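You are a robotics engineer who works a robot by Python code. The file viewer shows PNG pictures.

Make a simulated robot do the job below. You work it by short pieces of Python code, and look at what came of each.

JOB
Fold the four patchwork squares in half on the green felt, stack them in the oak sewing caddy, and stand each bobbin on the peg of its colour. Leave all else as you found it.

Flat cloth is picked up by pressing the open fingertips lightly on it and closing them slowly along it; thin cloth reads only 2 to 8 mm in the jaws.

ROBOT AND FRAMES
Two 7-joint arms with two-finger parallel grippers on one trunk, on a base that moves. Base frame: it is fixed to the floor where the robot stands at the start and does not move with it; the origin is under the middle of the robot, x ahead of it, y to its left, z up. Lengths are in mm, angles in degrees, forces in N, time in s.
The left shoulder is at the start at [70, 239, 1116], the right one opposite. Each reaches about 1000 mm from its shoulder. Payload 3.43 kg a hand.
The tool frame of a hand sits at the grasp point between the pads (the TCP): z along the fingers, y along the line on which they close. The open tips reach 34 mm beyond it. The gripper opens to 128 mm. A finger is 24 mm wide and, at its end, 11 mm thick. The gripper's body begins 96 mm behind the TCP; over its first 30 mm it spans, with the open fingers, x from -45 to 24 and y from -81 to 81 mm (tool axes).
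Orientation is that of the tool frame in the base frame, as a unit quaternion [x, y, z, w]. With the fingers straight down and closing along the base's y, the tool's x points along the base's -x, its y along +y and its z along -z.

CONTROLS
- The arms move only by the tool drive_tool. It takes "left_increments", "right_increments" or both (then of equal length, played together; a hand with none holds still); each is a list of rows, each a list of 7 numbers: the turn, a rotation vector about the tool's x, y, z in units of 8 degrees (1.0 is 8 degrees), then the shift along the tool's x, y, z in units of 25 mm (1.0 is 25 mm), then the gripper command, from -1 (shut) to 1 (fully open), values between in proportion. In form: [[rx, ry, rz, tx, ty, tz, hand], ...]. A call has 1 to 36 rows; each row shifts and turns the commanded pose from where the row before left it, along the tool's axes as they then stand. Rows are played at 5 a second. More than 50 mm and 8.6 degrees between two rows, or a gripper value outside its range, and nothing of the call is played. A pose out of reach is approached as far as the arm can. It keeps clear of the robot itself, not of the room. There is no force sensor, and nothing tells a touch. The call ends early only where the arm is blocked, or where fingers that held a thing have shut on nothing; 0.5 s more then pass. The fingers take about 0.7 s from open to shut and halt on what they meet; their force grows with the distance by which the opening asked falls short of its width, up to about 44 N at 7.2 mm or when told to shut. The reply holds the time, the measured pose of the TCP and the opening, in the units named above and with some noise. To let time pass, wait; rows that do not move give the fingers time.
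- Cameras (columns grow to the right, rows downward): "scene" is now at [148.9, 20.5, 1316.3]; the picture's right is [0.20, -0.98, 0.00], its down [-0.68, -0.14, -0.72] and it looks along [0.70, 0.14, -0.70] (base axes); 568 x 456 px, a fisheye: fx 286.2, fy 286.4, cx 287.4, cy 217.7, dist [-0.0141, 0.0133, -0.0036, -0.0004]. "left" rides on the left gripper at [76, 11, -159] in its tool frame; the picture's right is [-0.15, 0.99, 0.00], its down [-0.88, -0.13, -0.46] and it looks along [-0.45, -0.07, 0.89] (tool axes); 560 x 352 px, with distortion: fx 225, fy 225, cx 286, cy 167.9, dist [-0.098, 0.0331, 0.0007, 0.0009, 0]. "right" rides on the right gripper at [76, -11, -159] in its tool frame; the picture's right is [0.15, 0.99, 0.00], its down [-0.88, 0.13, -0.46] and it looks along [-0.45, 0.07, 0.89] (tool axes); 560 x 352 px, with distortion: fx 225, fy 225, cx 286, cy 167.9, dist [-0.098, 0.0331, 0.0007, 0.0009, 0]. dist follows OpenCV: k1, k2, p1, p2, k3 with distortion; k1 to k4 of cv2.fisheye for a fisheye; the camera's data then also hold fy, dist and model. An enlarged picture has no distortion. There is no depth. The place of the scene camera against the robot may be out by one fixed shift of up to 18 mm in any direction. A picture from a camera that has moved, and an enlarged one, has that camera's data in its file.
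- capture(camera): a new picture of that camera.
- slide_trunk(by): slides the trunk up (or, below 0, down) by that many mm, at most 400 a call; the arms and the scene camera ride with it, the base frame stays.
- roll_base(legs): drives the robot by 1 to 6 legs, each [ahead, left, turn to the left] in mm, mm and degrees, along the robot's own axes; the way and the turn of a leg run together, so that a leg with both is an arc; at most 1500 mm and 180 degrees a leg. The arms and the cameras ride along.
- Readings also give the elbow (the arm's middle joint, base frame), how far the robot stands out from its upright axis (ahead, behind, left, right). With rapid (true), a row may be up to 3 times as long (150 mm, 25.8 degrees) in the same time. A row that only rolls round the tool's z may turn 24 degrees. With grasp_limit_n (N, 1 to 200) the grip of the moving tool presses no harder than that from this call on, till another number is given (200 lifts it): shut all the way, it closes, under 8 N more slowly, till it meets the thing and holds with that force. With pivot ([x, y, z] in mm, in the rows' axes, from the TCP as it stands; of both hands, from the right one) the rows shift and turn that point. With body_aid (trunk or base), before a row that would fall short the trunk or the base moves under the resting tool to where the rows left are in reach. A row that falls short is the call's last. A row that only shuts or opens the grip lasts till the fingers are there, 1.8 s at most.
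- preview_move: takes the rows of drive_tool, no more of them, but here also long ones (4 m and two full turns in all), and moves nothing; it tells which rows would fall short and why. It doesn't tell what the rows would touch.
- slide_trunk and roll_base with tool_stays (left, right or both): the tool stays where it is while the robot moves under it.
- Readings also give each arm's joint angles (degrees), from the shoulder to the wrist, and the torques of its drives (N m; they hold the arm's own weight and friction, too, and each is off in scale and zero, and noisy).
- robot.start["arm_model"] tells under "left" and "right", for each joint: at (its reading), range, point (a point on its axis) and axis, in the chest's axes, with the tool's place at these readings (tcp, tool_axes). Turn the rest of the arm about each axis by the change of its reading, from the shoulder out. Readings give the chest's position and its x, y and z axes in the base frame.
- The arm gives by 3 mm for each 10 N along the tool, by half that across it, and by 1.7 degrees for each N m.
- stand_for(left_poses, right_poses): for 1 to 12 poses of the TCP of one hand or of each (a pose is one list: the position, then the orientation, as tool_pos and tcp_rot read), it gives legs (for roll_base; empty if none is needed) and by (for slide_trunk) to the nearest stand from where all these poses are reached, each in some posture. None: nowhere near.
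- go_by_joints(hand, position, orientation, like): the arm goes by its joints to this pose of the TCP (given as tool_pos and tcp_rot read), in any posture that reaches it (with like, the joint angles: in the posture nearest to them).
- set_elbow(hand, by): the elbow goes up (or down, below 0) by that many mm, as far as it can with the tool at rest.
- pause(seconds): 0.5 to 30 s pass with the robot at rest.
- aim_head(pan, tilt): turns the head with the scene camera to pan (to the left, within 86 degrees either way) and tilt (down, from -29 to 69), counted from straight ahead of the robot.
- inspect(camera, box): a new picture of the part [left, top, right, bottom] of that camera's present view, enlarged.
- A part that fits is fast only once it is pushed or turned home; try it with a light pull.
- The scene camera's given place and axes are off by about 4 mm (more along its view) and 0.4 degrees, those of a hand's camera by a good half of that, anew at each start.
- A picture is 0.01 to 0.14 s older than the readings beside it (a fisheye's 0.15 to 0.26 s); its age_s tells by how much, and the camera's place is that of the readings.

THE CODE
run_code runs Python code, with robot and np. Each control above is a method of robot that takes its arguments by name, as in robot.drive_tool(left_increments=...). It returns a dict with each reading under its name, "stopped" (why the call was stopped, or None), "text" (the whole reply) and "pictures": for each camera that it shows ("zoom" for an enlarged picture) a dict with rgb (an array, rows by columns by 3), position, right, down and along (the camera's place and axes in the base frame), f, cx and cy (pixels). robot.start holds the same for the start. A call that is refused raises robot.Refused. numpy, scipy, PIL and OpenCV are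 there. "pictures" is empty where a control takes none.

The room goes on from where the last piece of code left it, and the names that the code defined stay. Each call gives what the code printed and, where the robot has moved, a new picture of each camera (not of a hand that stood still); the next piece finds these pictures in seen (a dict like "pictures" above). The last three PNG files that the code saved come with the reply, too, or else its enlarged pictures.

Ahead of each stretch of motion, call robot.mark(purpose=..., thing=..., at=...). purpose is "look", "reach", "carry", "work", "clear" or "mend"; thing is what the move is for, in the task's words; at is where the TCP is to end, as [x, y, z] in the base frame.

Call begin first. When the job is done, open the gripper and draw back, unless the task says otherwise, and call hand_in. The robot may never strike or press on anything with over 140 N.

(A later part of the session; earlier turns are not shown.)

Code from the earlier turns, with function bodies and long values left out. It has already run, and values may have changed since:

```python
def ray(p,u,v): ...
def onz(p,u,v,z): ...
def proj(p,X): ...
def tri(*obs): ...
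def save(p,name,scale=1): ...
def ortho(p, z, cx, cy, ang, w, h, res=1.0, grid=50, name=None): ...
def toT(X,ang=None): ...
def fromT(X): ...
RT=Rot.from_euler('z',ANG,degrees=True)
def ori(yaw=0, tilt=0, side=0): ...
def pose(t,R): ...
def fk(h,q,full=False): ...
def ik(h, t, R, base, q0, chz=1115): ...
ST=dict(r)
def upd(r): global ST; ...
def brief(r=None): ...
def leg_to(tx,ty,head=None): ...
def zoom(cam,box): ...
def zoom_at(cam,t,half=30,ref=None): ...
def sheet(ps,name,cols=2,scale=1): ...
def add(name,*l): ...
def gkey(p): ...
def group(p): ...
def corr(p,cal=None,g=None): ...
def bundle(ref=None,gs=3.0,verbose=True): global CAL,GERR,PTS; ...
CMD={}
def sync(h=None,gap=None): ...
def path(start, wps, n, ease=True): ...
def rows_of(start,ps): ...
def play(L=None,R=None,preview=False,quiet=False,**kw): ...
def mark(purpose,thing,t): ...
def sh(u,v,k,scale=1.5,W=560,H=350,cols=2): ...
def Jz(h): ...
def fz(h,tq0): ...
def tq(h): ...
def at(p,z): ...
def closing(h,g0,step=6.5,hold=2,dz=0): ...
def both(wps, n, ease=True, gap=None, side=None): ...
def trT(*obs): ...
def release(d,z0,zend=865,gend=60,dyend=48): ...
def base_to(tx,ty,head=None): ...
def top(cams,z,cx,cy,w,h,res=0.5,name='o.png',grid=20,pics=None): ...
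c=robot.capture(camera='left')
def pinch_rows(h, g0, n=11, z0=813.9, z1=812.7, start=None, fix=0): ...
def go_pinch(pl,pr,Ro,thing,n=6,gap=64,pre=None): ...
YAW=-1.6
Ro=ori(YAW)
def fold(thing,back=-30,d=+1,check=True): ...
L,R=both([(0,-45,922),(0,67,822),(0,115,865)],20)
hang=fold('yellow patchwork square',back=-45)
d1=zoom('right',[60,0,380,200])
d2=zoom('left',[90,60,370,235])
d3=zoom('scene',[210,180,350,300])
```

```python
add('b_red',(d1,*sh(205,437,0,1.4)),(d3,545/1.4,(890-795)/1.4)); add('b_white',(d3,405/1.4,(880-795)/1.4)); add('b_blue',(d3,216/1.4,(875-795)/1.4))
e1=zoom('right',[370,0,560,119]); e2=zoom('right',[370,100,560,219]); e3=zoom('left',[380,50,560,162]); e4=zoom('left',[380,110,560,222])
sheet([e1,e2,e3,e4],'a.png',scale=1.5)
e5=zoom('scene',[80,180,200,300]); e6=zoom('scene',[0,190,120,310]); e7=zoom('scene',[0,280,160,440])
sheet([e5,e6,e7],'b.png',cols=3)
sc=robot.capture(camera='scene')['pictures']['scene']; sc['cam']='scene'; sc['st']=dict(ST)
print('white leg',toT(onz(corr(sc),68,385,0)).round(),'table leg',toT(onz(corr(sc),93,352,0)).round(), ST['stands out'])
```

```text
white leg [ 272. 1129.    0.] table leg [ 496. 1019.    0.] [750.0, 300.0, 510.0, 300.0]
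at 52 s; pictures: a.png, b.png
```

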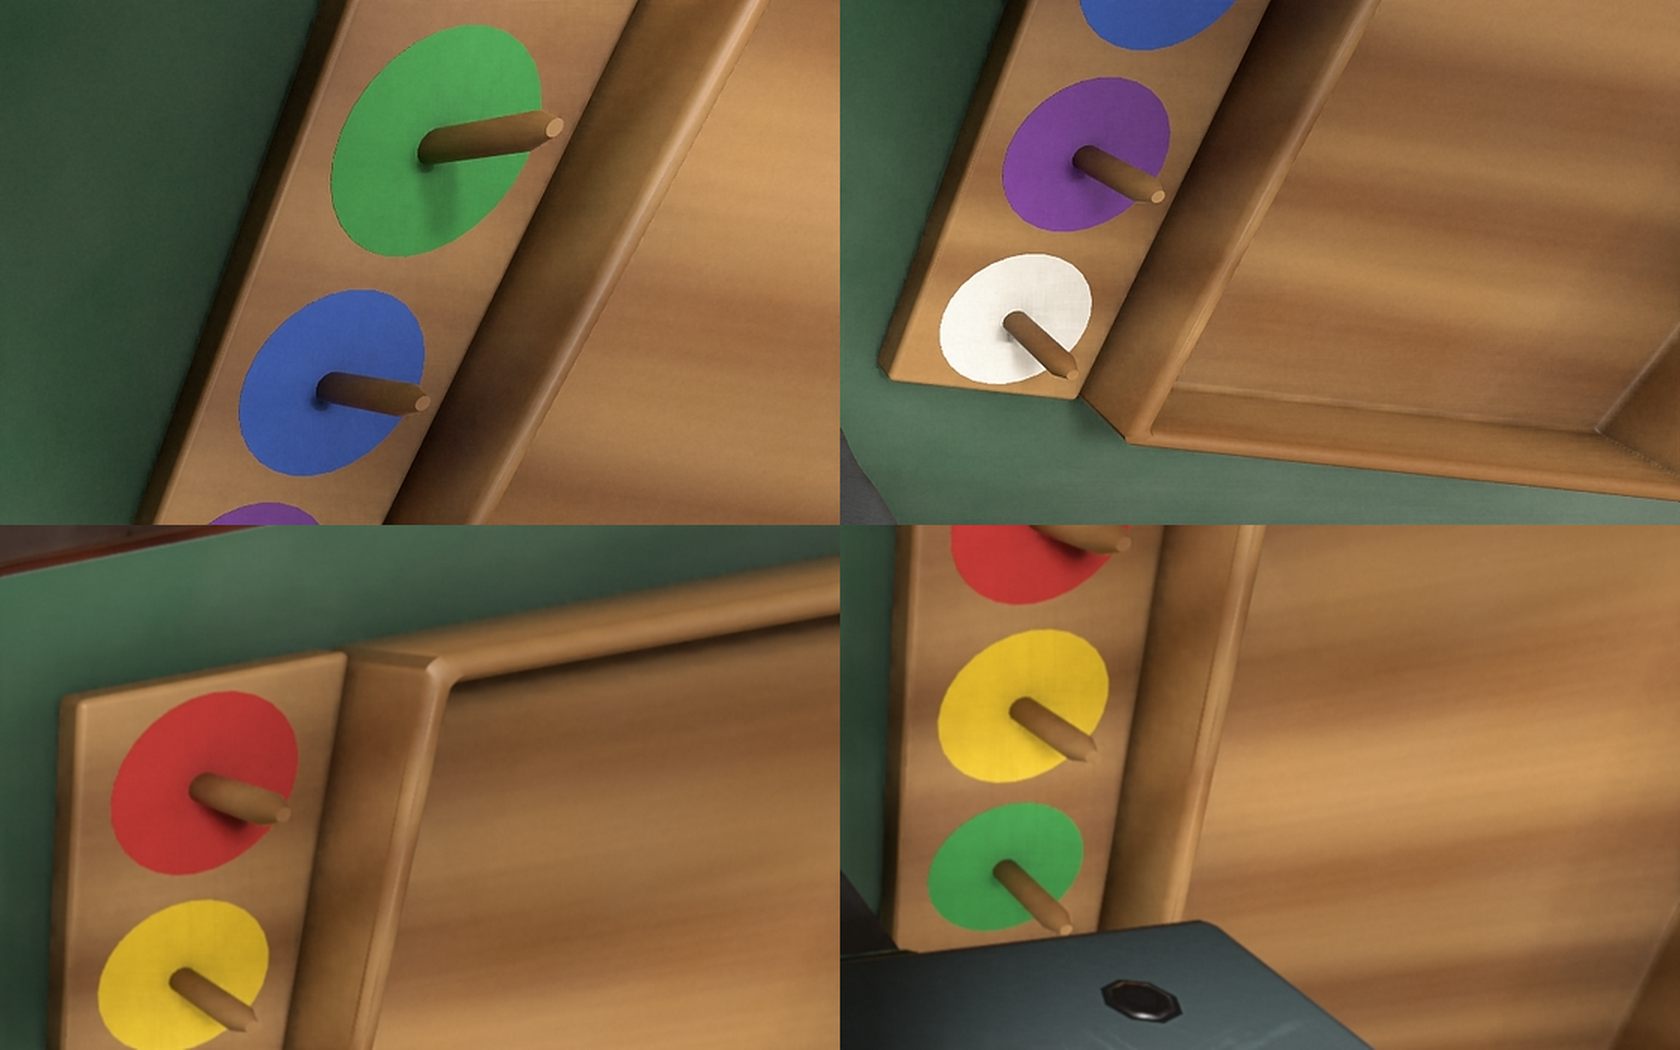

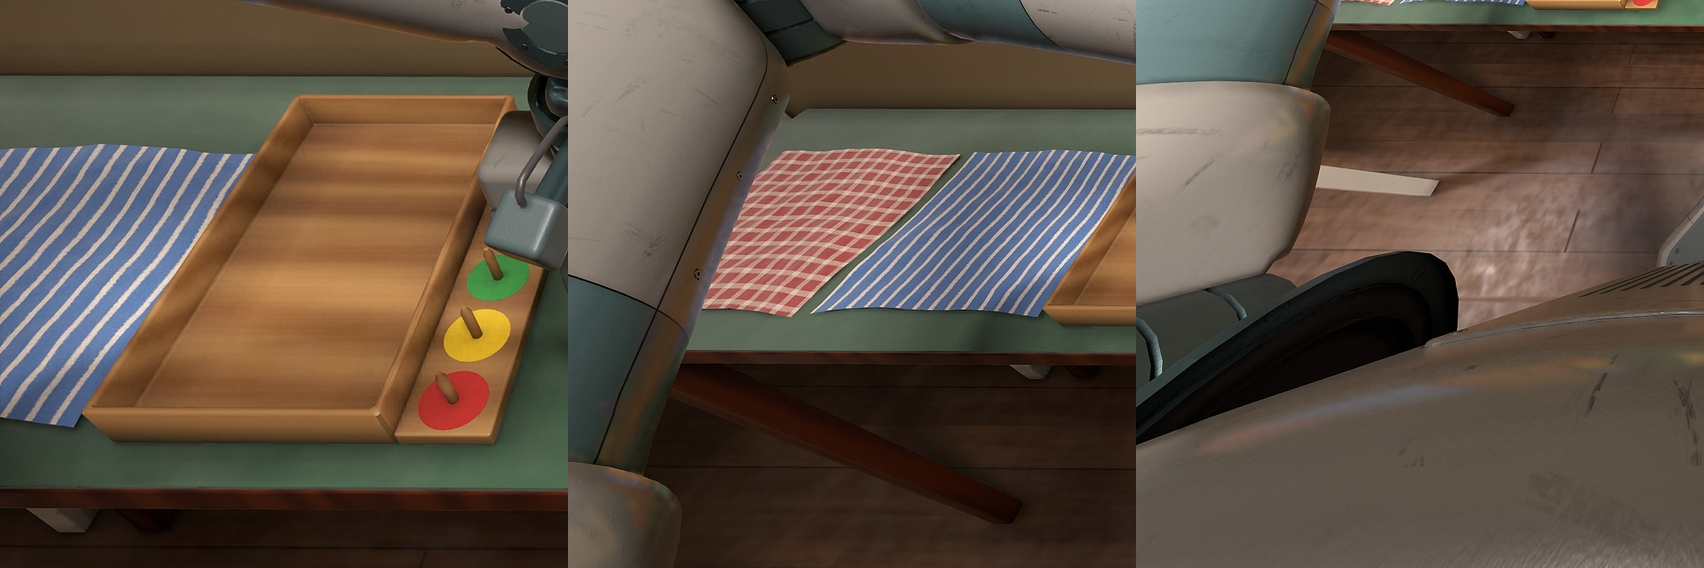

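```python
add('p_green',(e1,*sh(554,127,0)),(e4,*sh(1067,930,3)),(e5,489,251))
add('p_red',(e3,*sh(284,815,2)),(e5,439,375))
add('p_yellow',(e4,*sh(1092,757,3)),(e5,465,309))
add('cFR',(e2,*sh(1140,437,1)),(e5,511,98))
add('cNR',(e3,*sh(436,668,2)),(e5,379,412))
add('cFLfloor',(e2,*sh(1599,431,1)),(e5,314,123))
add('d_red',(e5,454,400)); add('d_yellow',(e5,477,335))
add('d_green',(e1,*sh(433,149,0)),(e4,*sh(1005,870,3))); add('d_blue',(e1,*sh(329,388,0))); add('d_purple',(e2,*sh(1085,158,1))); add('d_white',(e2,*sh(1014,321,1)))
add('d_red',(e3,*sh(203,788,2))); add('d_yellow',(e4,*sh(1022,710,3)))
bundle(ref=1)
def oz(p,u,v,z): return toT(onz(corr(p),u,v,z)).round(1)
zt=PTS['cFR'][2]
print('caddy top',[oz(e5,u,v,zt) for u,v in ((379,412),(90,411),(299,98),(511,98))])
zp=PTS['p_green'][2]
print('pegs',oz(e1,*sh(423,402,0),zp),oz(e2,*sh(1158,196,1),zp),oz(e2,*sh(1073,374,1),zp))
print('blue',oz(e5,75,427,782),oz(e6,811-568,313,782),oz(e6,974-568,152,782),'red',oz(e6,792-568,317,782),oz(e6,959-568,155,782),oz(e6,784-568,151,782))
```

```text
scene [ 0.25  1.84 -1.58  0.13 -0.09  0.  ]
left [-0.53  2.11  1.   -0.09  0.13  0.15]
right [ 1.39 -1.8  -1.63  0.35 -0.07 -0.35]
shift [  5.54  -3.69 -13.94]
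G [[ 1.88 -0.32  0.12]
 [-0.    0.   -0.  ]
 [-0.45 -0.   -0.03]]
b_blue [813.1 107.2 820.5] [2.3 2.1 2.3]
b_green [ 808.4 -216.1  823.5] [1.9 1.5 2.2]
b_purple [ 803.7 -273.6  823.5] [1.7 1.3 2. ]
b_red [798.1 -57.8 823.6] [1.5 1.4 1.7]
b_white [806.3  11.8 822.9] [1.5 1.5 1.8]
b_yellow [ 787.8 -342.8  823.2] [1.7 1.3 1.9]
cFLfloor [786.6 453.  787. ] [1.9 2.7 2.2]
cFR [789.  281.9 816. ] [1.7 2.6 2.6]
cNR [496.5 279.8 815.8] [1.6 2.2 2.5]
d_blue [669.6 250.5 791.5] [1.6 1.5 1.9]
d_green [619.8 250.3 791.9] [1.6 1.4 1.8]
d_purple [719.4 250.8 791.7] [1.6 1.7 2.1]
d_red [520.1 250.1 791.6] [1.6 1.5 2.1]
d_white [769.4 250.6 791.4] [1.7 1.9 2.3]
d_yellow [570.1 250.4 791.4] [1.6 1.5 1.9]
pFL [ 761.4 -160.4  786.7] [1.6 1.4 1.9]
pFR [ 759.8 -410.6  782.8] [2.  1.4 2.8]
pNL [ 510.8 -153.4  780.6] [1.5 1.3 1.8]
pNR [ 506.6 -403.2  783.2] [1.8 1.5 2.6]
p_green [619.3 249.9 821.9] [1.6 1.5 1.7]
p_red [520.2 250.9 820.1] [1.6 2.4 3. ]
p_yellow [569.8 250.1 821.3] [2.1 3.9 4.5]
tNR [ 470.1 -469.5  775.7] [1.8 2.  2.8]
yFL [763.2 106.  781.7] [2.  1.7 2.2]
yFR [ 758.4 -143.6  779.9] [1.5 1.4 1.9]
yNL [510.1 112.3 781.5] [1.6 1.4 1.8]
yNR [ 506.8 -136.2  783.9] [1.5 1.3 1.7]
rms 0.75
caddy top [array([497.1, 280.4, 816. ]), array([496.5, 452.7, 816. ]), array([786.9, 454. , 816. ]), array([788.1, 281.4, 816. ])]
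pegs [669.3 250.3 821.9] [719.3 250.4 821.9] [769.  250.6 821.9]
blue [505.5 487.6 782. ] [508.4 733.2 782. ] [761.6 732.3 782. ] red [503.5 749.1 782. ] [755.3 748.9 782. ] [761.7 998.7 782. ]
at 52 s; pictures: none, as the robot has not moved
```

```python
def base_pose():
    c=ST['chest position']; ax=ST['chest axes'][0]
    return ST['robot x, y, heading']
def base_to(tx,ty,head=None,stay=False):
    kw={'tool_stays':'both'} if stay else {}
    r=upd(robot.roll_base(legs=[leg_to(tx,ty,head)],**kw)); sync(); brief(); return r
mark('reach','blue patchwork square',[526,609,885])
L,R=both([(0,4,885,None,64)],3); play(L,R,quiet=True)
r=base_to(47,492)
r=base_to(47,660,stay=True)
top(['left','right'],782,650,660,520,400,res=0.6)
```

```text
t 56.4 stopped None base [ 53.7 498.7] 23.7 chest z 1118.4
  left [528.8 608.7 885.6] z [ 0.     0.002 -1.   ] y [0.032 0.999 0.002] gap 64.0 q [101.3, 32.1, -102.9, 124.3, 93.9, -79.1, 89.0] tq [25.42, 1.92, 10.05, -2.43, -0.08, 0.03, 0.07]
  right [748.1 601.1 884.9] z [ 0.     0.002 -1.   ] y [0.032 0.999 0.002] gap 63.0 q [89.0, -4.6, -86.6, 55.4, -93.0, 92.0, -118.3] tq [43.99, -0.27, 5.79, 1.36, -0.05, -0.2, 0.01]
t 60.5 stopped None base [ 46.5 659.8] 24.3 chest z 1118.3
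  left [529.4 609.8 885.7] z [-0.002  0.002 -1.   ] y [0.032 0.999 0.002] gap 64.0 q [99.6, 9.5, -99.9, 108.8, 96.2, -79.3, 95.8] tq [27.16, 1.9, 10.95, -2.69, 0.05, -0.05, 0.11]
  right [748.5 602.2 885.2] z [ 0.     0.002 -1.   ] y [0.035 0.999 0.002] gap 63.0 q [88.6, 16.4, -86.4, 74.1, -92.4, 92.4, -120.2] tq [44.74, 0.57, 6.87, 0.87, -0.03, -0.14, 0.05]
at 61 s; pictures: scene, right, left, o.png
```

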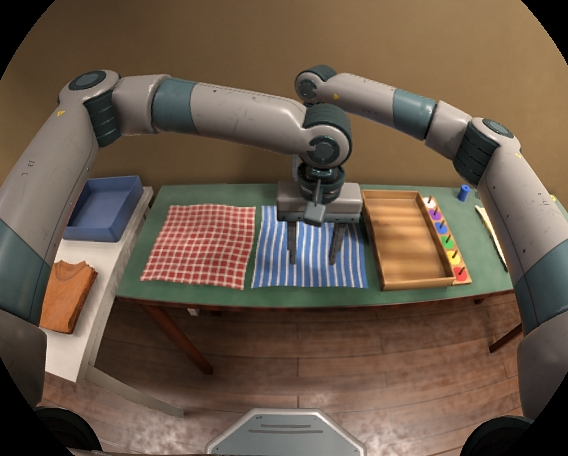

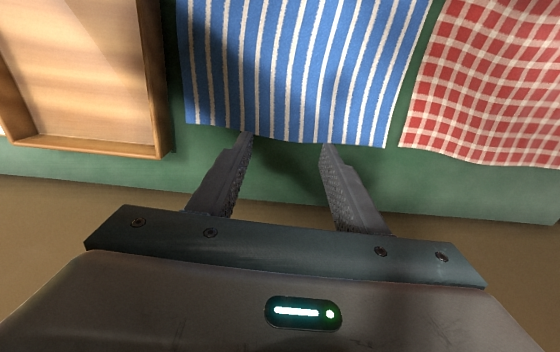

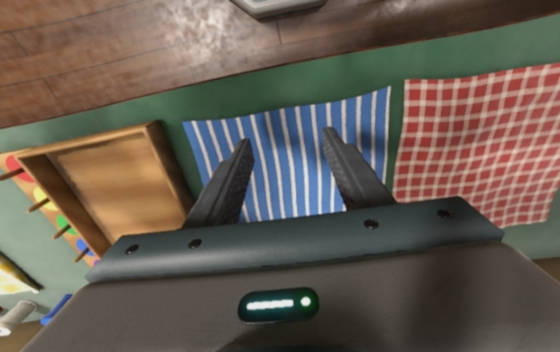

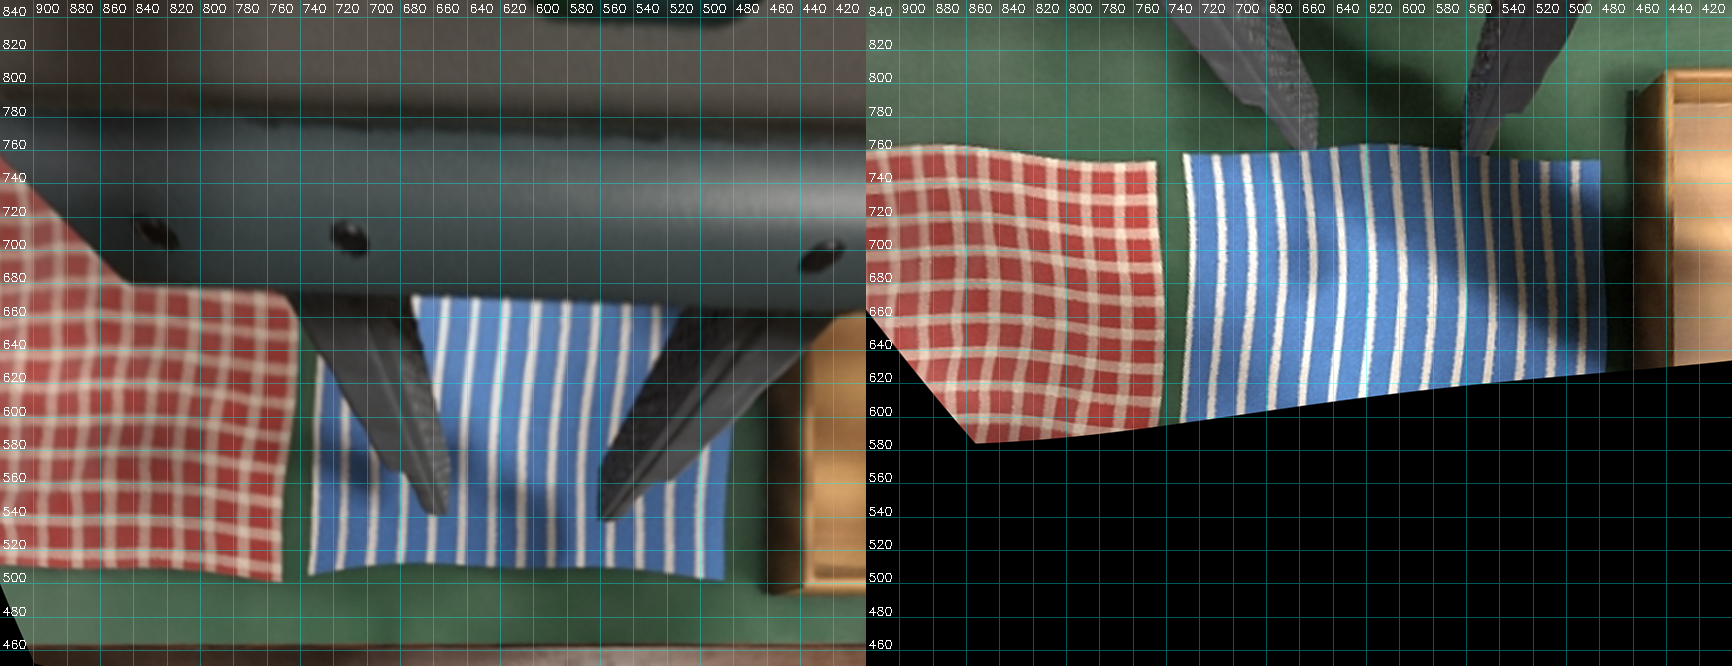

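```python
YAW=-1.2; Ro=ori(YAW)
r=go_pinch([520.2,610.0],[738.5,605.3],Ro,'blue patchwork square',n=6)
```

```text
touch [array([520. , 609.7, 815. ]), array([738.5, 605. , 815.2])]
t 66.9 stopped None base [ 46.5 659.7] 24.3 chest z 1118.3
  left [519.7 609.9 815. ] z [ 0.003 -0.003 -1.   ] y [ 0.024  1.    -0.003] gap 2.2 q [93.4, 8.8, -104.3, 109.7, 88.0, -75.9, 99.2] tq [25.68, 2.73, 8.1, -1.14, 0.04, -0.1, 0.18]
  right [738.6 605.3 815.2] z [ 0.001  0.004 -1.   ] y [0.022 1.    0.004] gap 1.9 q [83.4, 16.6, -88.8, 75.3, -96.1, 87.5, -119.6] tq [39.39, 1.77, 5.96, 1.74, -0.08, -0.21, 0.05]
  err left [-0.5 -0.1  2.3] 0.33
  err right [0.1 0.  2.5] 0.24
at 67 s; pictures: scene, right, left
```

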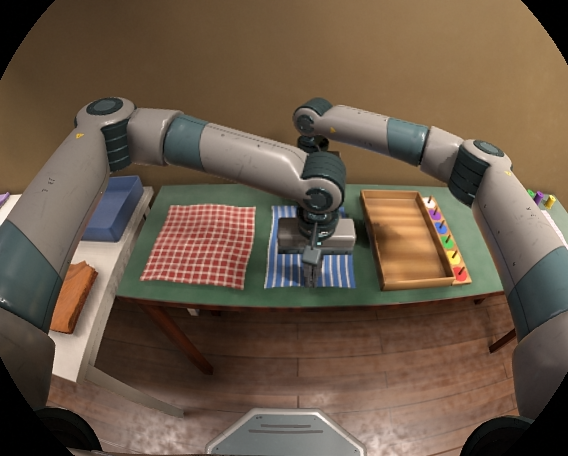

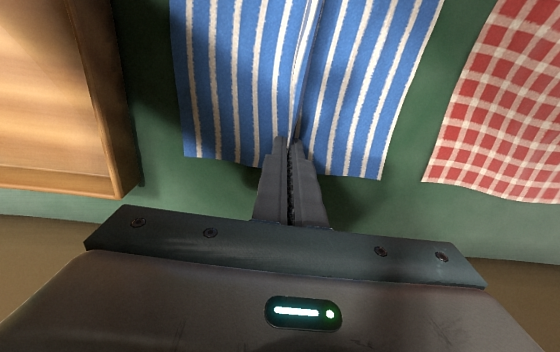

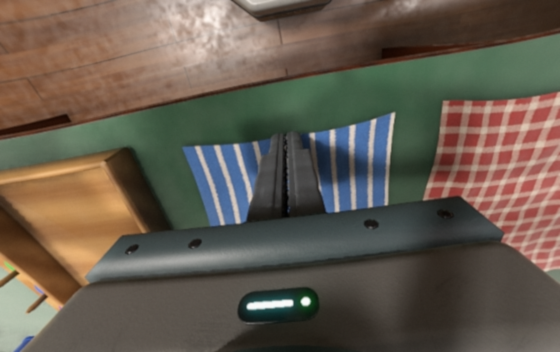

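```python
hang=fold('blue patchwork square',back=-60)
d1=zoom('right',[60,0,380,200]); d2=zoom('left',[90,60,370,235]); d3=zoom('scene',[130,180,270,300]); d4=zoom('scene',[240,180,380,300])
sheet([d1,d2,d3,d4],'a.png',scale=1.4)
```

```text
gaps up [2.2, 1.9]
t 76.4 stopped None base [ 46.5 659.8] 24.3 chest z 1114.3
  left [520.4 712.  863.7] z [-0.001 -0.006 -1.   ] y [ 0.024  1.    -0.006] gap 60.2 q [98.4, 23.4, -102.1, 120.4, 92.0, -78.4, 94.3] tq [27.37, 0.53, 9.76, -2.48, 0.14, -0.01, 0.14]
  right [738.7 706.9 865.1] z [ 0.  0. -1.] y [0.018 1.    0.   ] gap 60.2 q [87.6, 4.2, -87.1, 65.7, -93.5, 91.3, -117.3] tq [45.3, 0.78, 6.51, 1.78, 0.01, -0.14, 0.07]
  err left [ 0.2  2.  -1.3] 0.4
  err right [0.2 1.6 0.1] 0.16
at 76 s; pictures: scene, right, left, a.png
```

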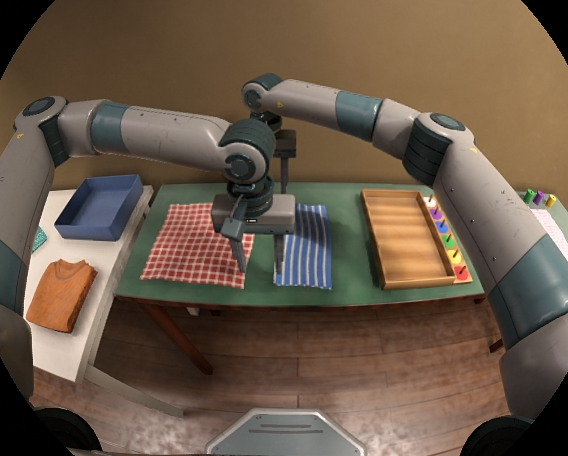

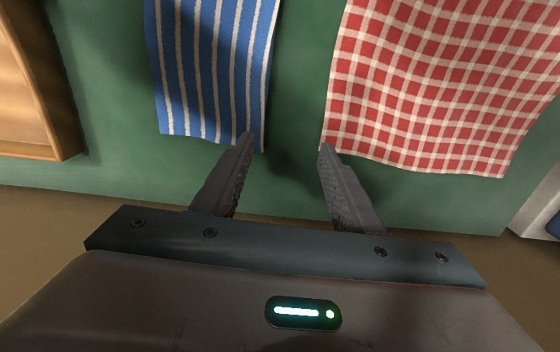

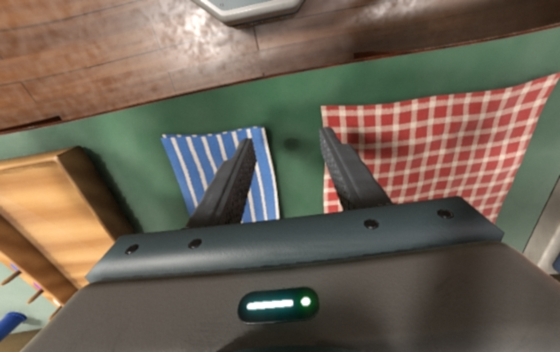

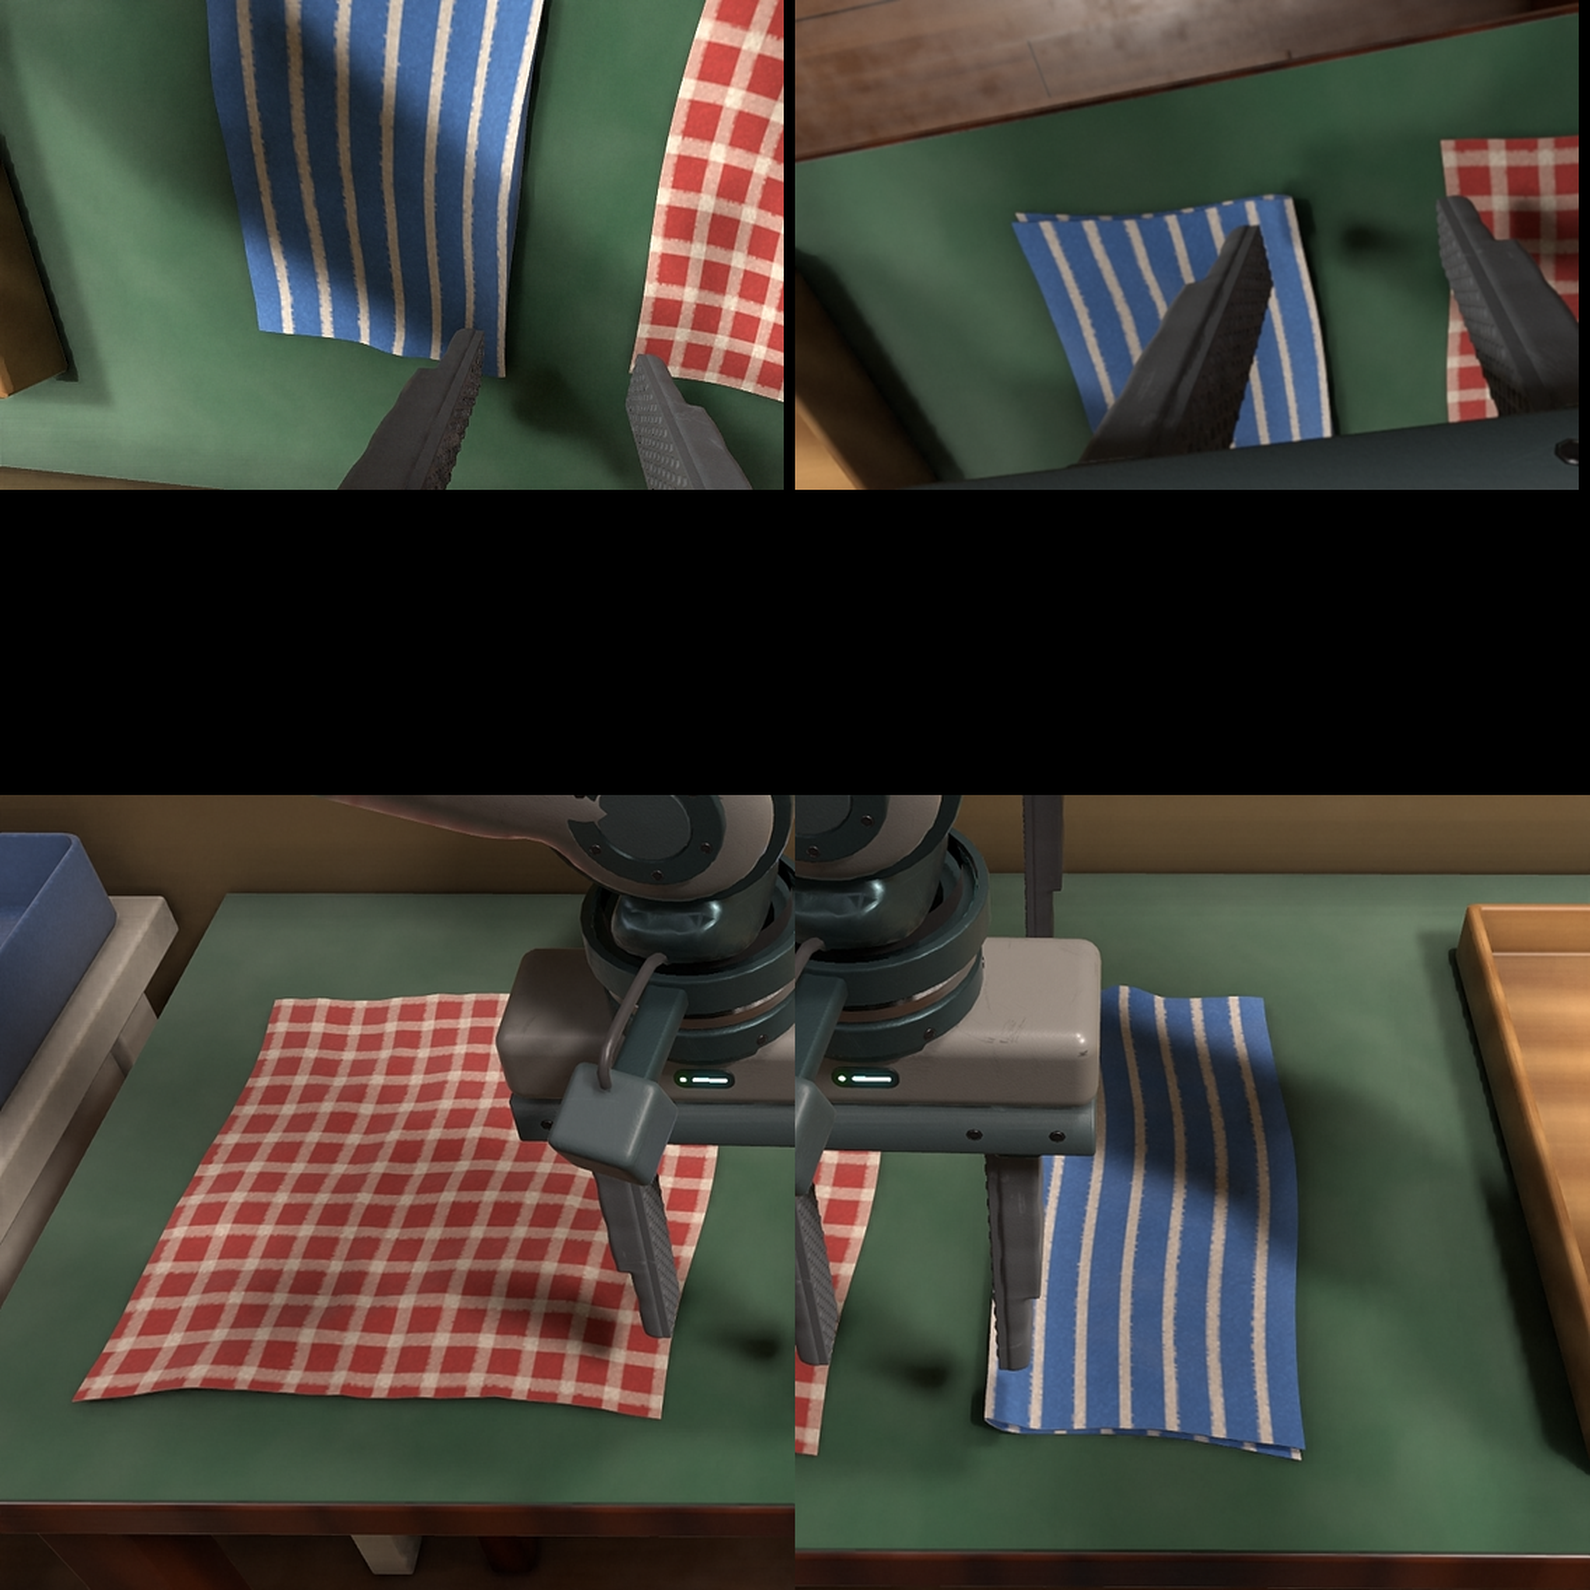

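```python
def cap(c):
    p=dict(robot.capture(camera=c)['pictures'][c]); p['cam']=c; p['st']=dict(ST); return p
sc=cap('scene')
print('leg foot',oz(sc,183,409,0),oz(sc,181,417,0),'top corner',oz(sc,76,382,770), 'back',oz(sc,151,186,770))
for z in (200,250,300): print(z,[oz(sc,u,v,z)-[46.5,659.8,0] for u,v in ((258,409),(318,409),(207,450))])
print('red',oz(d3,72/1.4,(1402-795)/1.4,782),oz(d3,661/1.4,(1418-795)/1.4,782),oz(d3,274/1.4,(999-795)/1.4,782))
print(ST['stands out'])
```

```text
leg foot [ 301.5 1119.5    0. ] [ 261.9 1124.2    0. ] top corner [ 239.5 1099.8  770. ] back [ 864.5 1105.4  770. ]
200 [array([271. , 107.1, 200. ]), array([ 272.5, -109.2,  200. ]), array([ 91.6, 282.3, 200. ])]
250 [array([265.7, 102.2, 250. ]), array([ 267. , -104.2,  250. ]), array([ 94.4, 269.4, 250. ])]
300 [array([260.3,  97.3, 300. ]), array([261.5, -99.3, 300. ]), array([ 97.2, 256.6, 300. ])]
red [ 507.8 1004.7  782. ] [501.9 753.7 782. ] [760.7 998.8 782. ]
[750.0, 300.0, 450.0, 310.0]
at 76 s; pictures: none, as the robot has not moved
```

```python
mark('reach','red checked patchwork square',[520,877,865])
r=base_to(46.5,822)
top(['left','right'],782,650,830,480,400,res=0.6)
```

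```text
t 78.3 stopped None base [ 43.8 821.6] 24.1 chest z 1114.3
  left [520.  873.6 864.1] z [ 0.001 -0.006 -1.   ] y [ 0.028  1.    -0.006] gap 60.2 q [98.5, 23.5, -102.0, 120.5, 92.1, -78.4, 94.3] tq [27.05, 1.35, 10.26, -1.85, 0.05, 0.14, 0.12]
  right [738.3 867.3 865.1] z [-0.    -0.002 -1.   ] y [ 0.02   1.    -0.002] gap 60.2 q [87.6, 4.2, -87.1, 65.7, -93.5, 91.4, -117.3] tq [44.83, 1.01, 6.35, 1.15, -0.06, -0.13, 0.08]
at 78 s; pictures: scene, right, left, o.png
```

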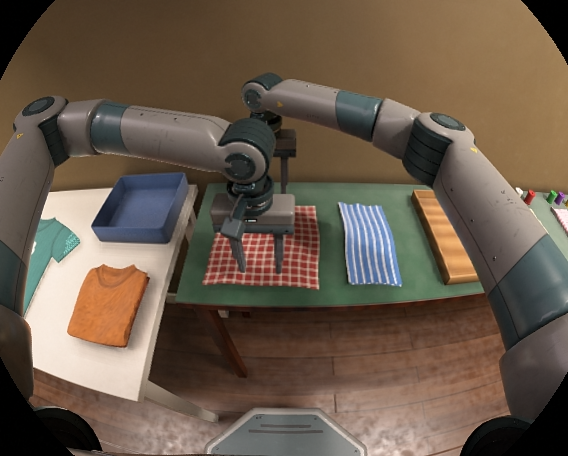

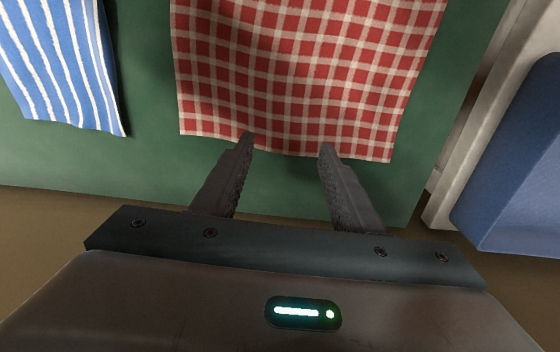

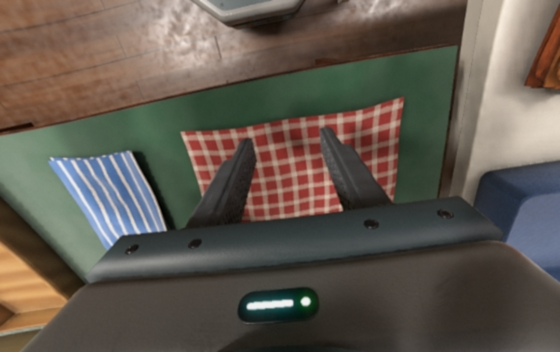

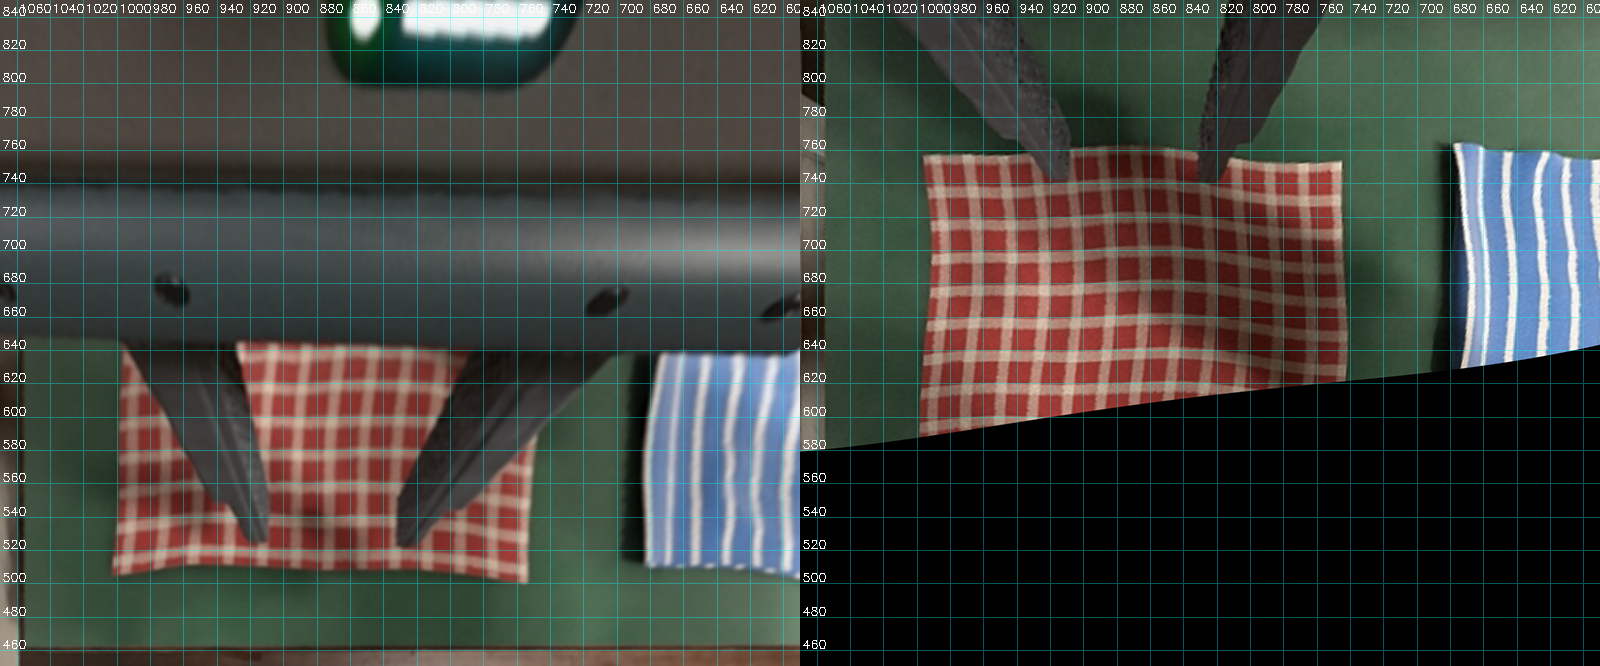

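```python
YAW=-1.5; Ro=ori(YAW)
CMD['left']=(CMD['left'][0]+[0,-0.7,0.6],CMD['left'][1],60)
r=go_pinch([519.6,877.3],[738.2,871.0],Ro,'red checked patchwork square',n=5)
if min(ST[h+'_finger_gap'] for h in CMD)>1.2:
    hang=fold('red checked patchwork square',back=+45,d=-1)
    d1=zoom('right',[200,0,520,200]); d2=zoom('left',[200,60,480,235]); d3=zoom('scene',[210,180,350,300])
    sheet([d1,d2,d3,hang],'a.png',scale=1.4)
```

```text
touch [array([519.8, 877.6, 815. ]), array([737.7, 870.5, 815.2])]
t 85.2 stopped None base [ 43.8 821.6] 24.0 chest z 1114.4
  left [519.8 876.9 815. ] z [ 0.002  0.002 -1.   ] y [0.028 1.    0.002] gap 2.2 q [93.8, 23.3, -105.0, 119.8, 85.9, -76.7, 94.9] tq [23.73, 1.52, 7.6, -1.54, 0.02, -0.07, 0.08]
  right [737.6 870.4 815.2] z [ 0.002  0.002 -1.   ] y [0.028 1.    0.002] gap 2.2 q [83.9, 3.5, -89.0, 64.4, -95.9, 87.6, -117.5] tq [40.14, 1.8, 5.11, 1.55, -0.15, -0.02, 0.06]
  err left [ 0.2 -0.4  2.3] 0.21
  err right [-0.6 -0.6  2.5] 0.21
gaps up [2.2, 2.2]
t 95.0 stopped None base [ 43.8 821.6] 24.0 chest z 1118.7
  left [519.6 760.9 863.6] z [-0.005  0.007 -1.   ] y [0.03  1.    0.007] gap 60.2 q [96.6, 8.0, -100.0, 108.9, 93.4, -79.7, 98.3] tq [28.08, 2.31, 10.8, -1.63, 0.01, 0.02, 0.12]
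  right [738.2 753.9 864.4] z [-0.003  0.003 -1.   ] y [0.028 1.    0.003] gap 60.2 q [87.2, 18.1, -87.5, 76.8, -93.0, 90.9, -119.7] tq [44.19, 0.62, 6.86, 1.35, -0.06, -0.18, 0.04]
  err left [ 0.  -1.4 -1.4] 0.54
  err right [-0.  -2.1 -0.6] 0.29
at 95 s; pictures: scene, right, left, a.png
```

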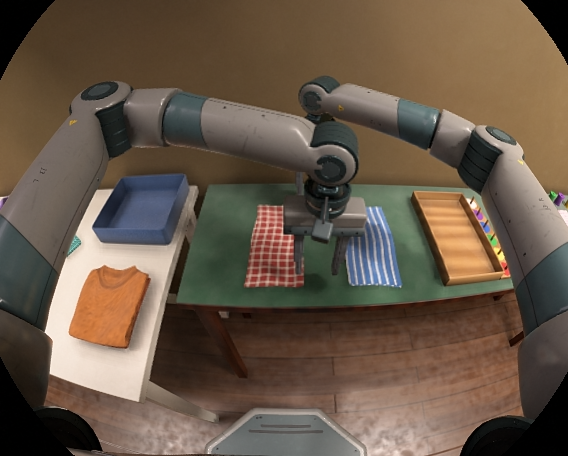

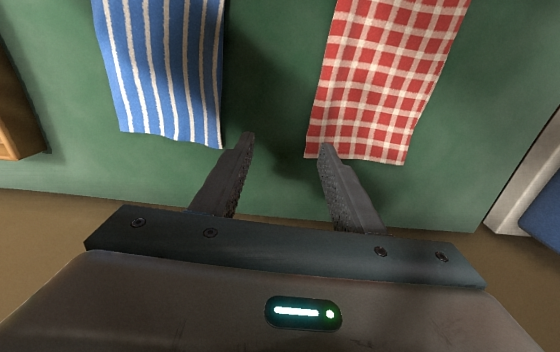

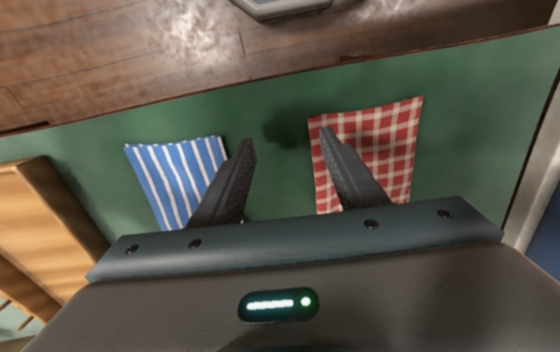

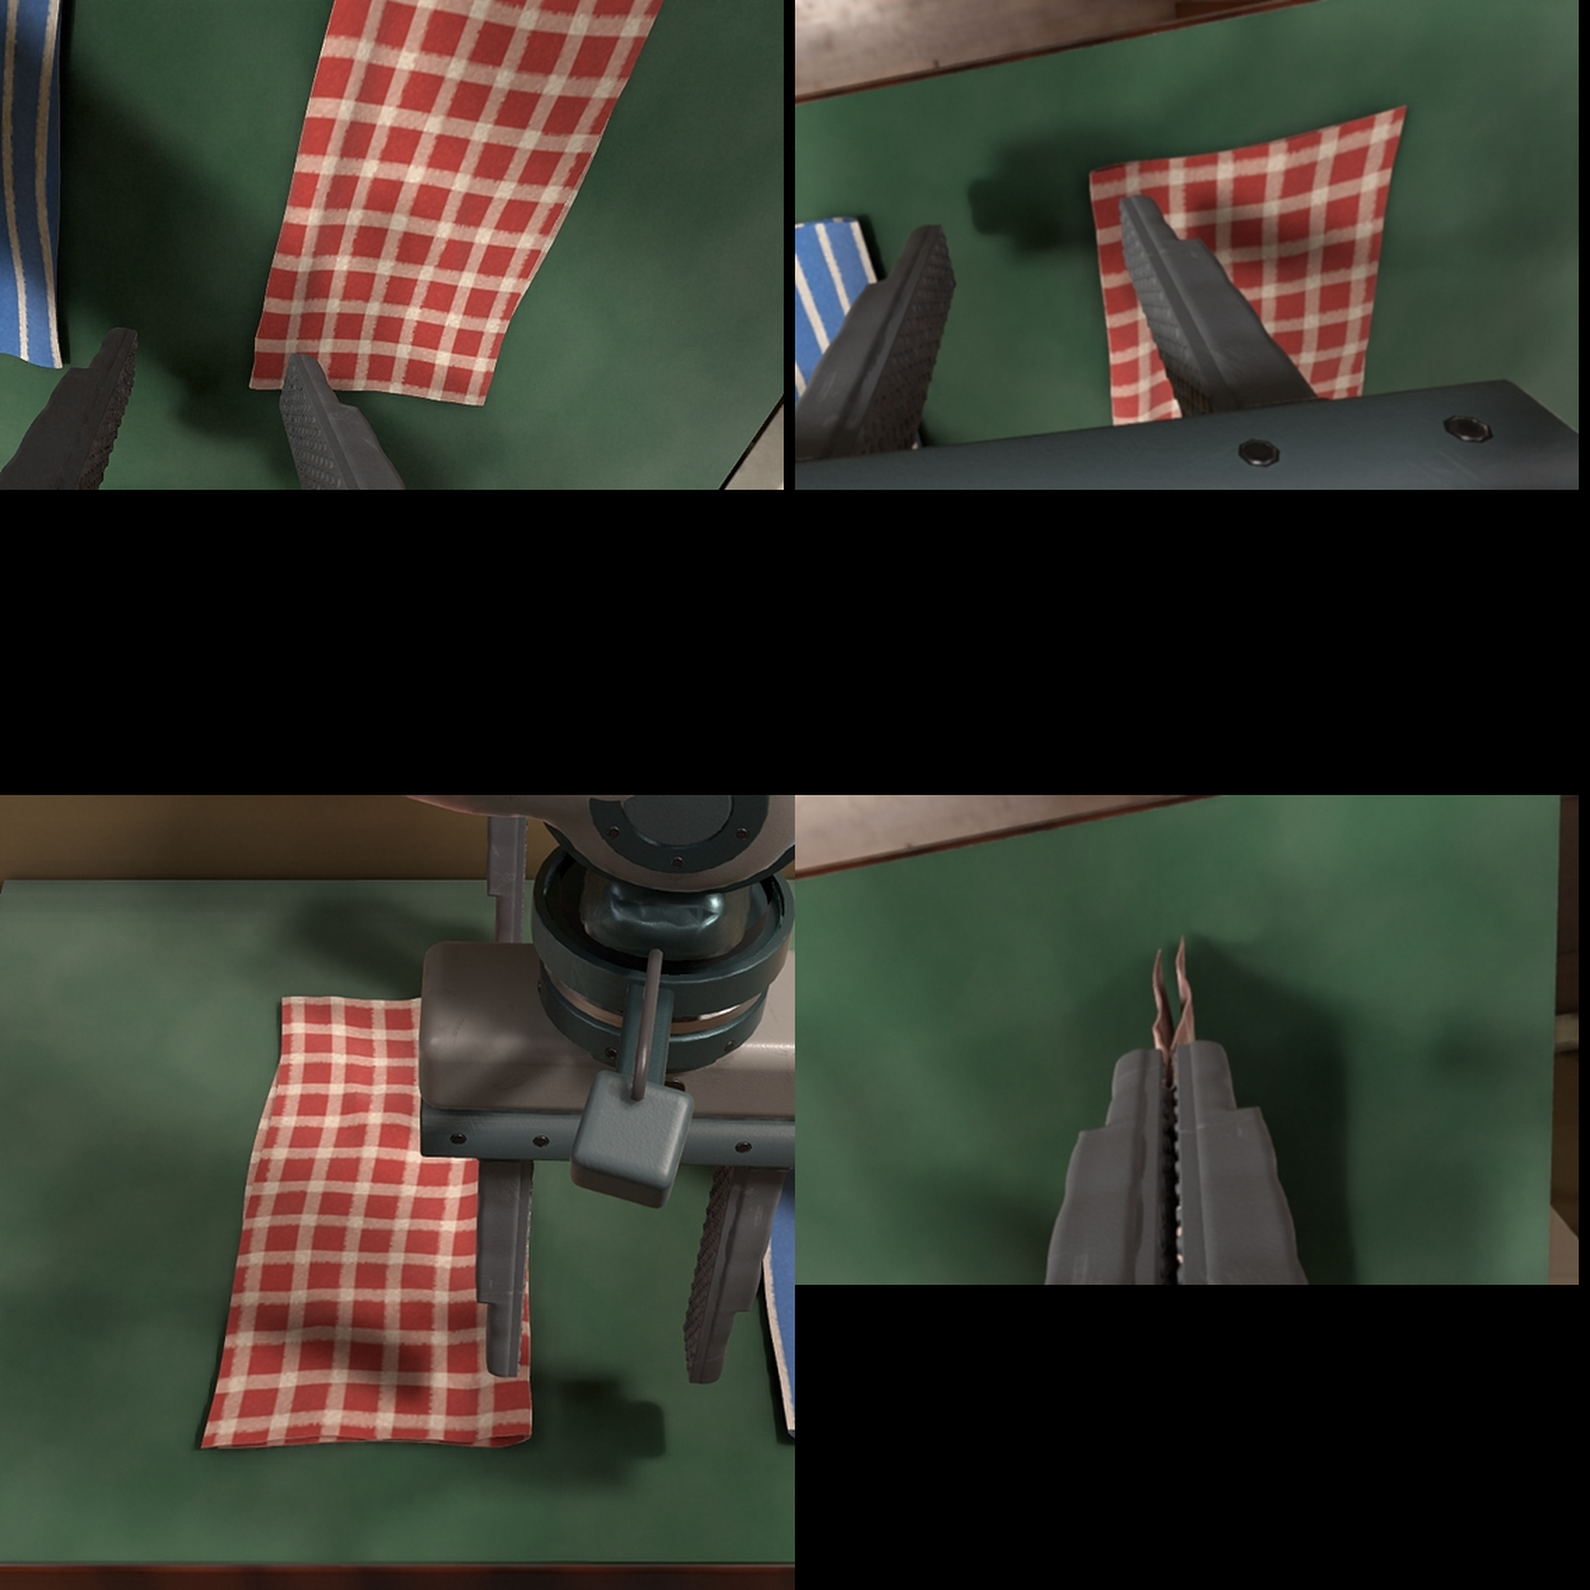

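```python
print('crease near',trT((d3,530/1.4,(1438-795)/1.4),(d2,(1091-795)/1.4+7.8*0,172/1.4)))
print('free near',trT((d3,201/1.4,(1448-795)/1.4),(d2,(1407-795)/1.4,105/1.4)))
print('free far',trT((d3,282/1.4,(997-795)/1.4),(d1,484/1.4,406/1.4)))
print('crease far',oz(d1,250/1.4,386/1.4,787))
f1=zoom('left',[290,100,350,138]); f2=zoom('scene',[275,262,315,295]); f3=zoom('right',[280,125,350,169]); f4=zoom('scene',[335,262,375,295])
sheet([f1,f3,f2,f4],'a.png')
top(['left','right'],786,650,760,360,340,res=0.45)
```

```text
crease near (array([509.5, 787.8, 787.9]), [0.3, 0.3])
free near (array([506.3, 912.5, 785. ]), [0.3, 0.3])
free far (array([757.6, 900.9, 785.2]), [0.3, 0.3])
crease far [760.5 778.  787. ]
at 95 s; pictures: a.png, o.png
```

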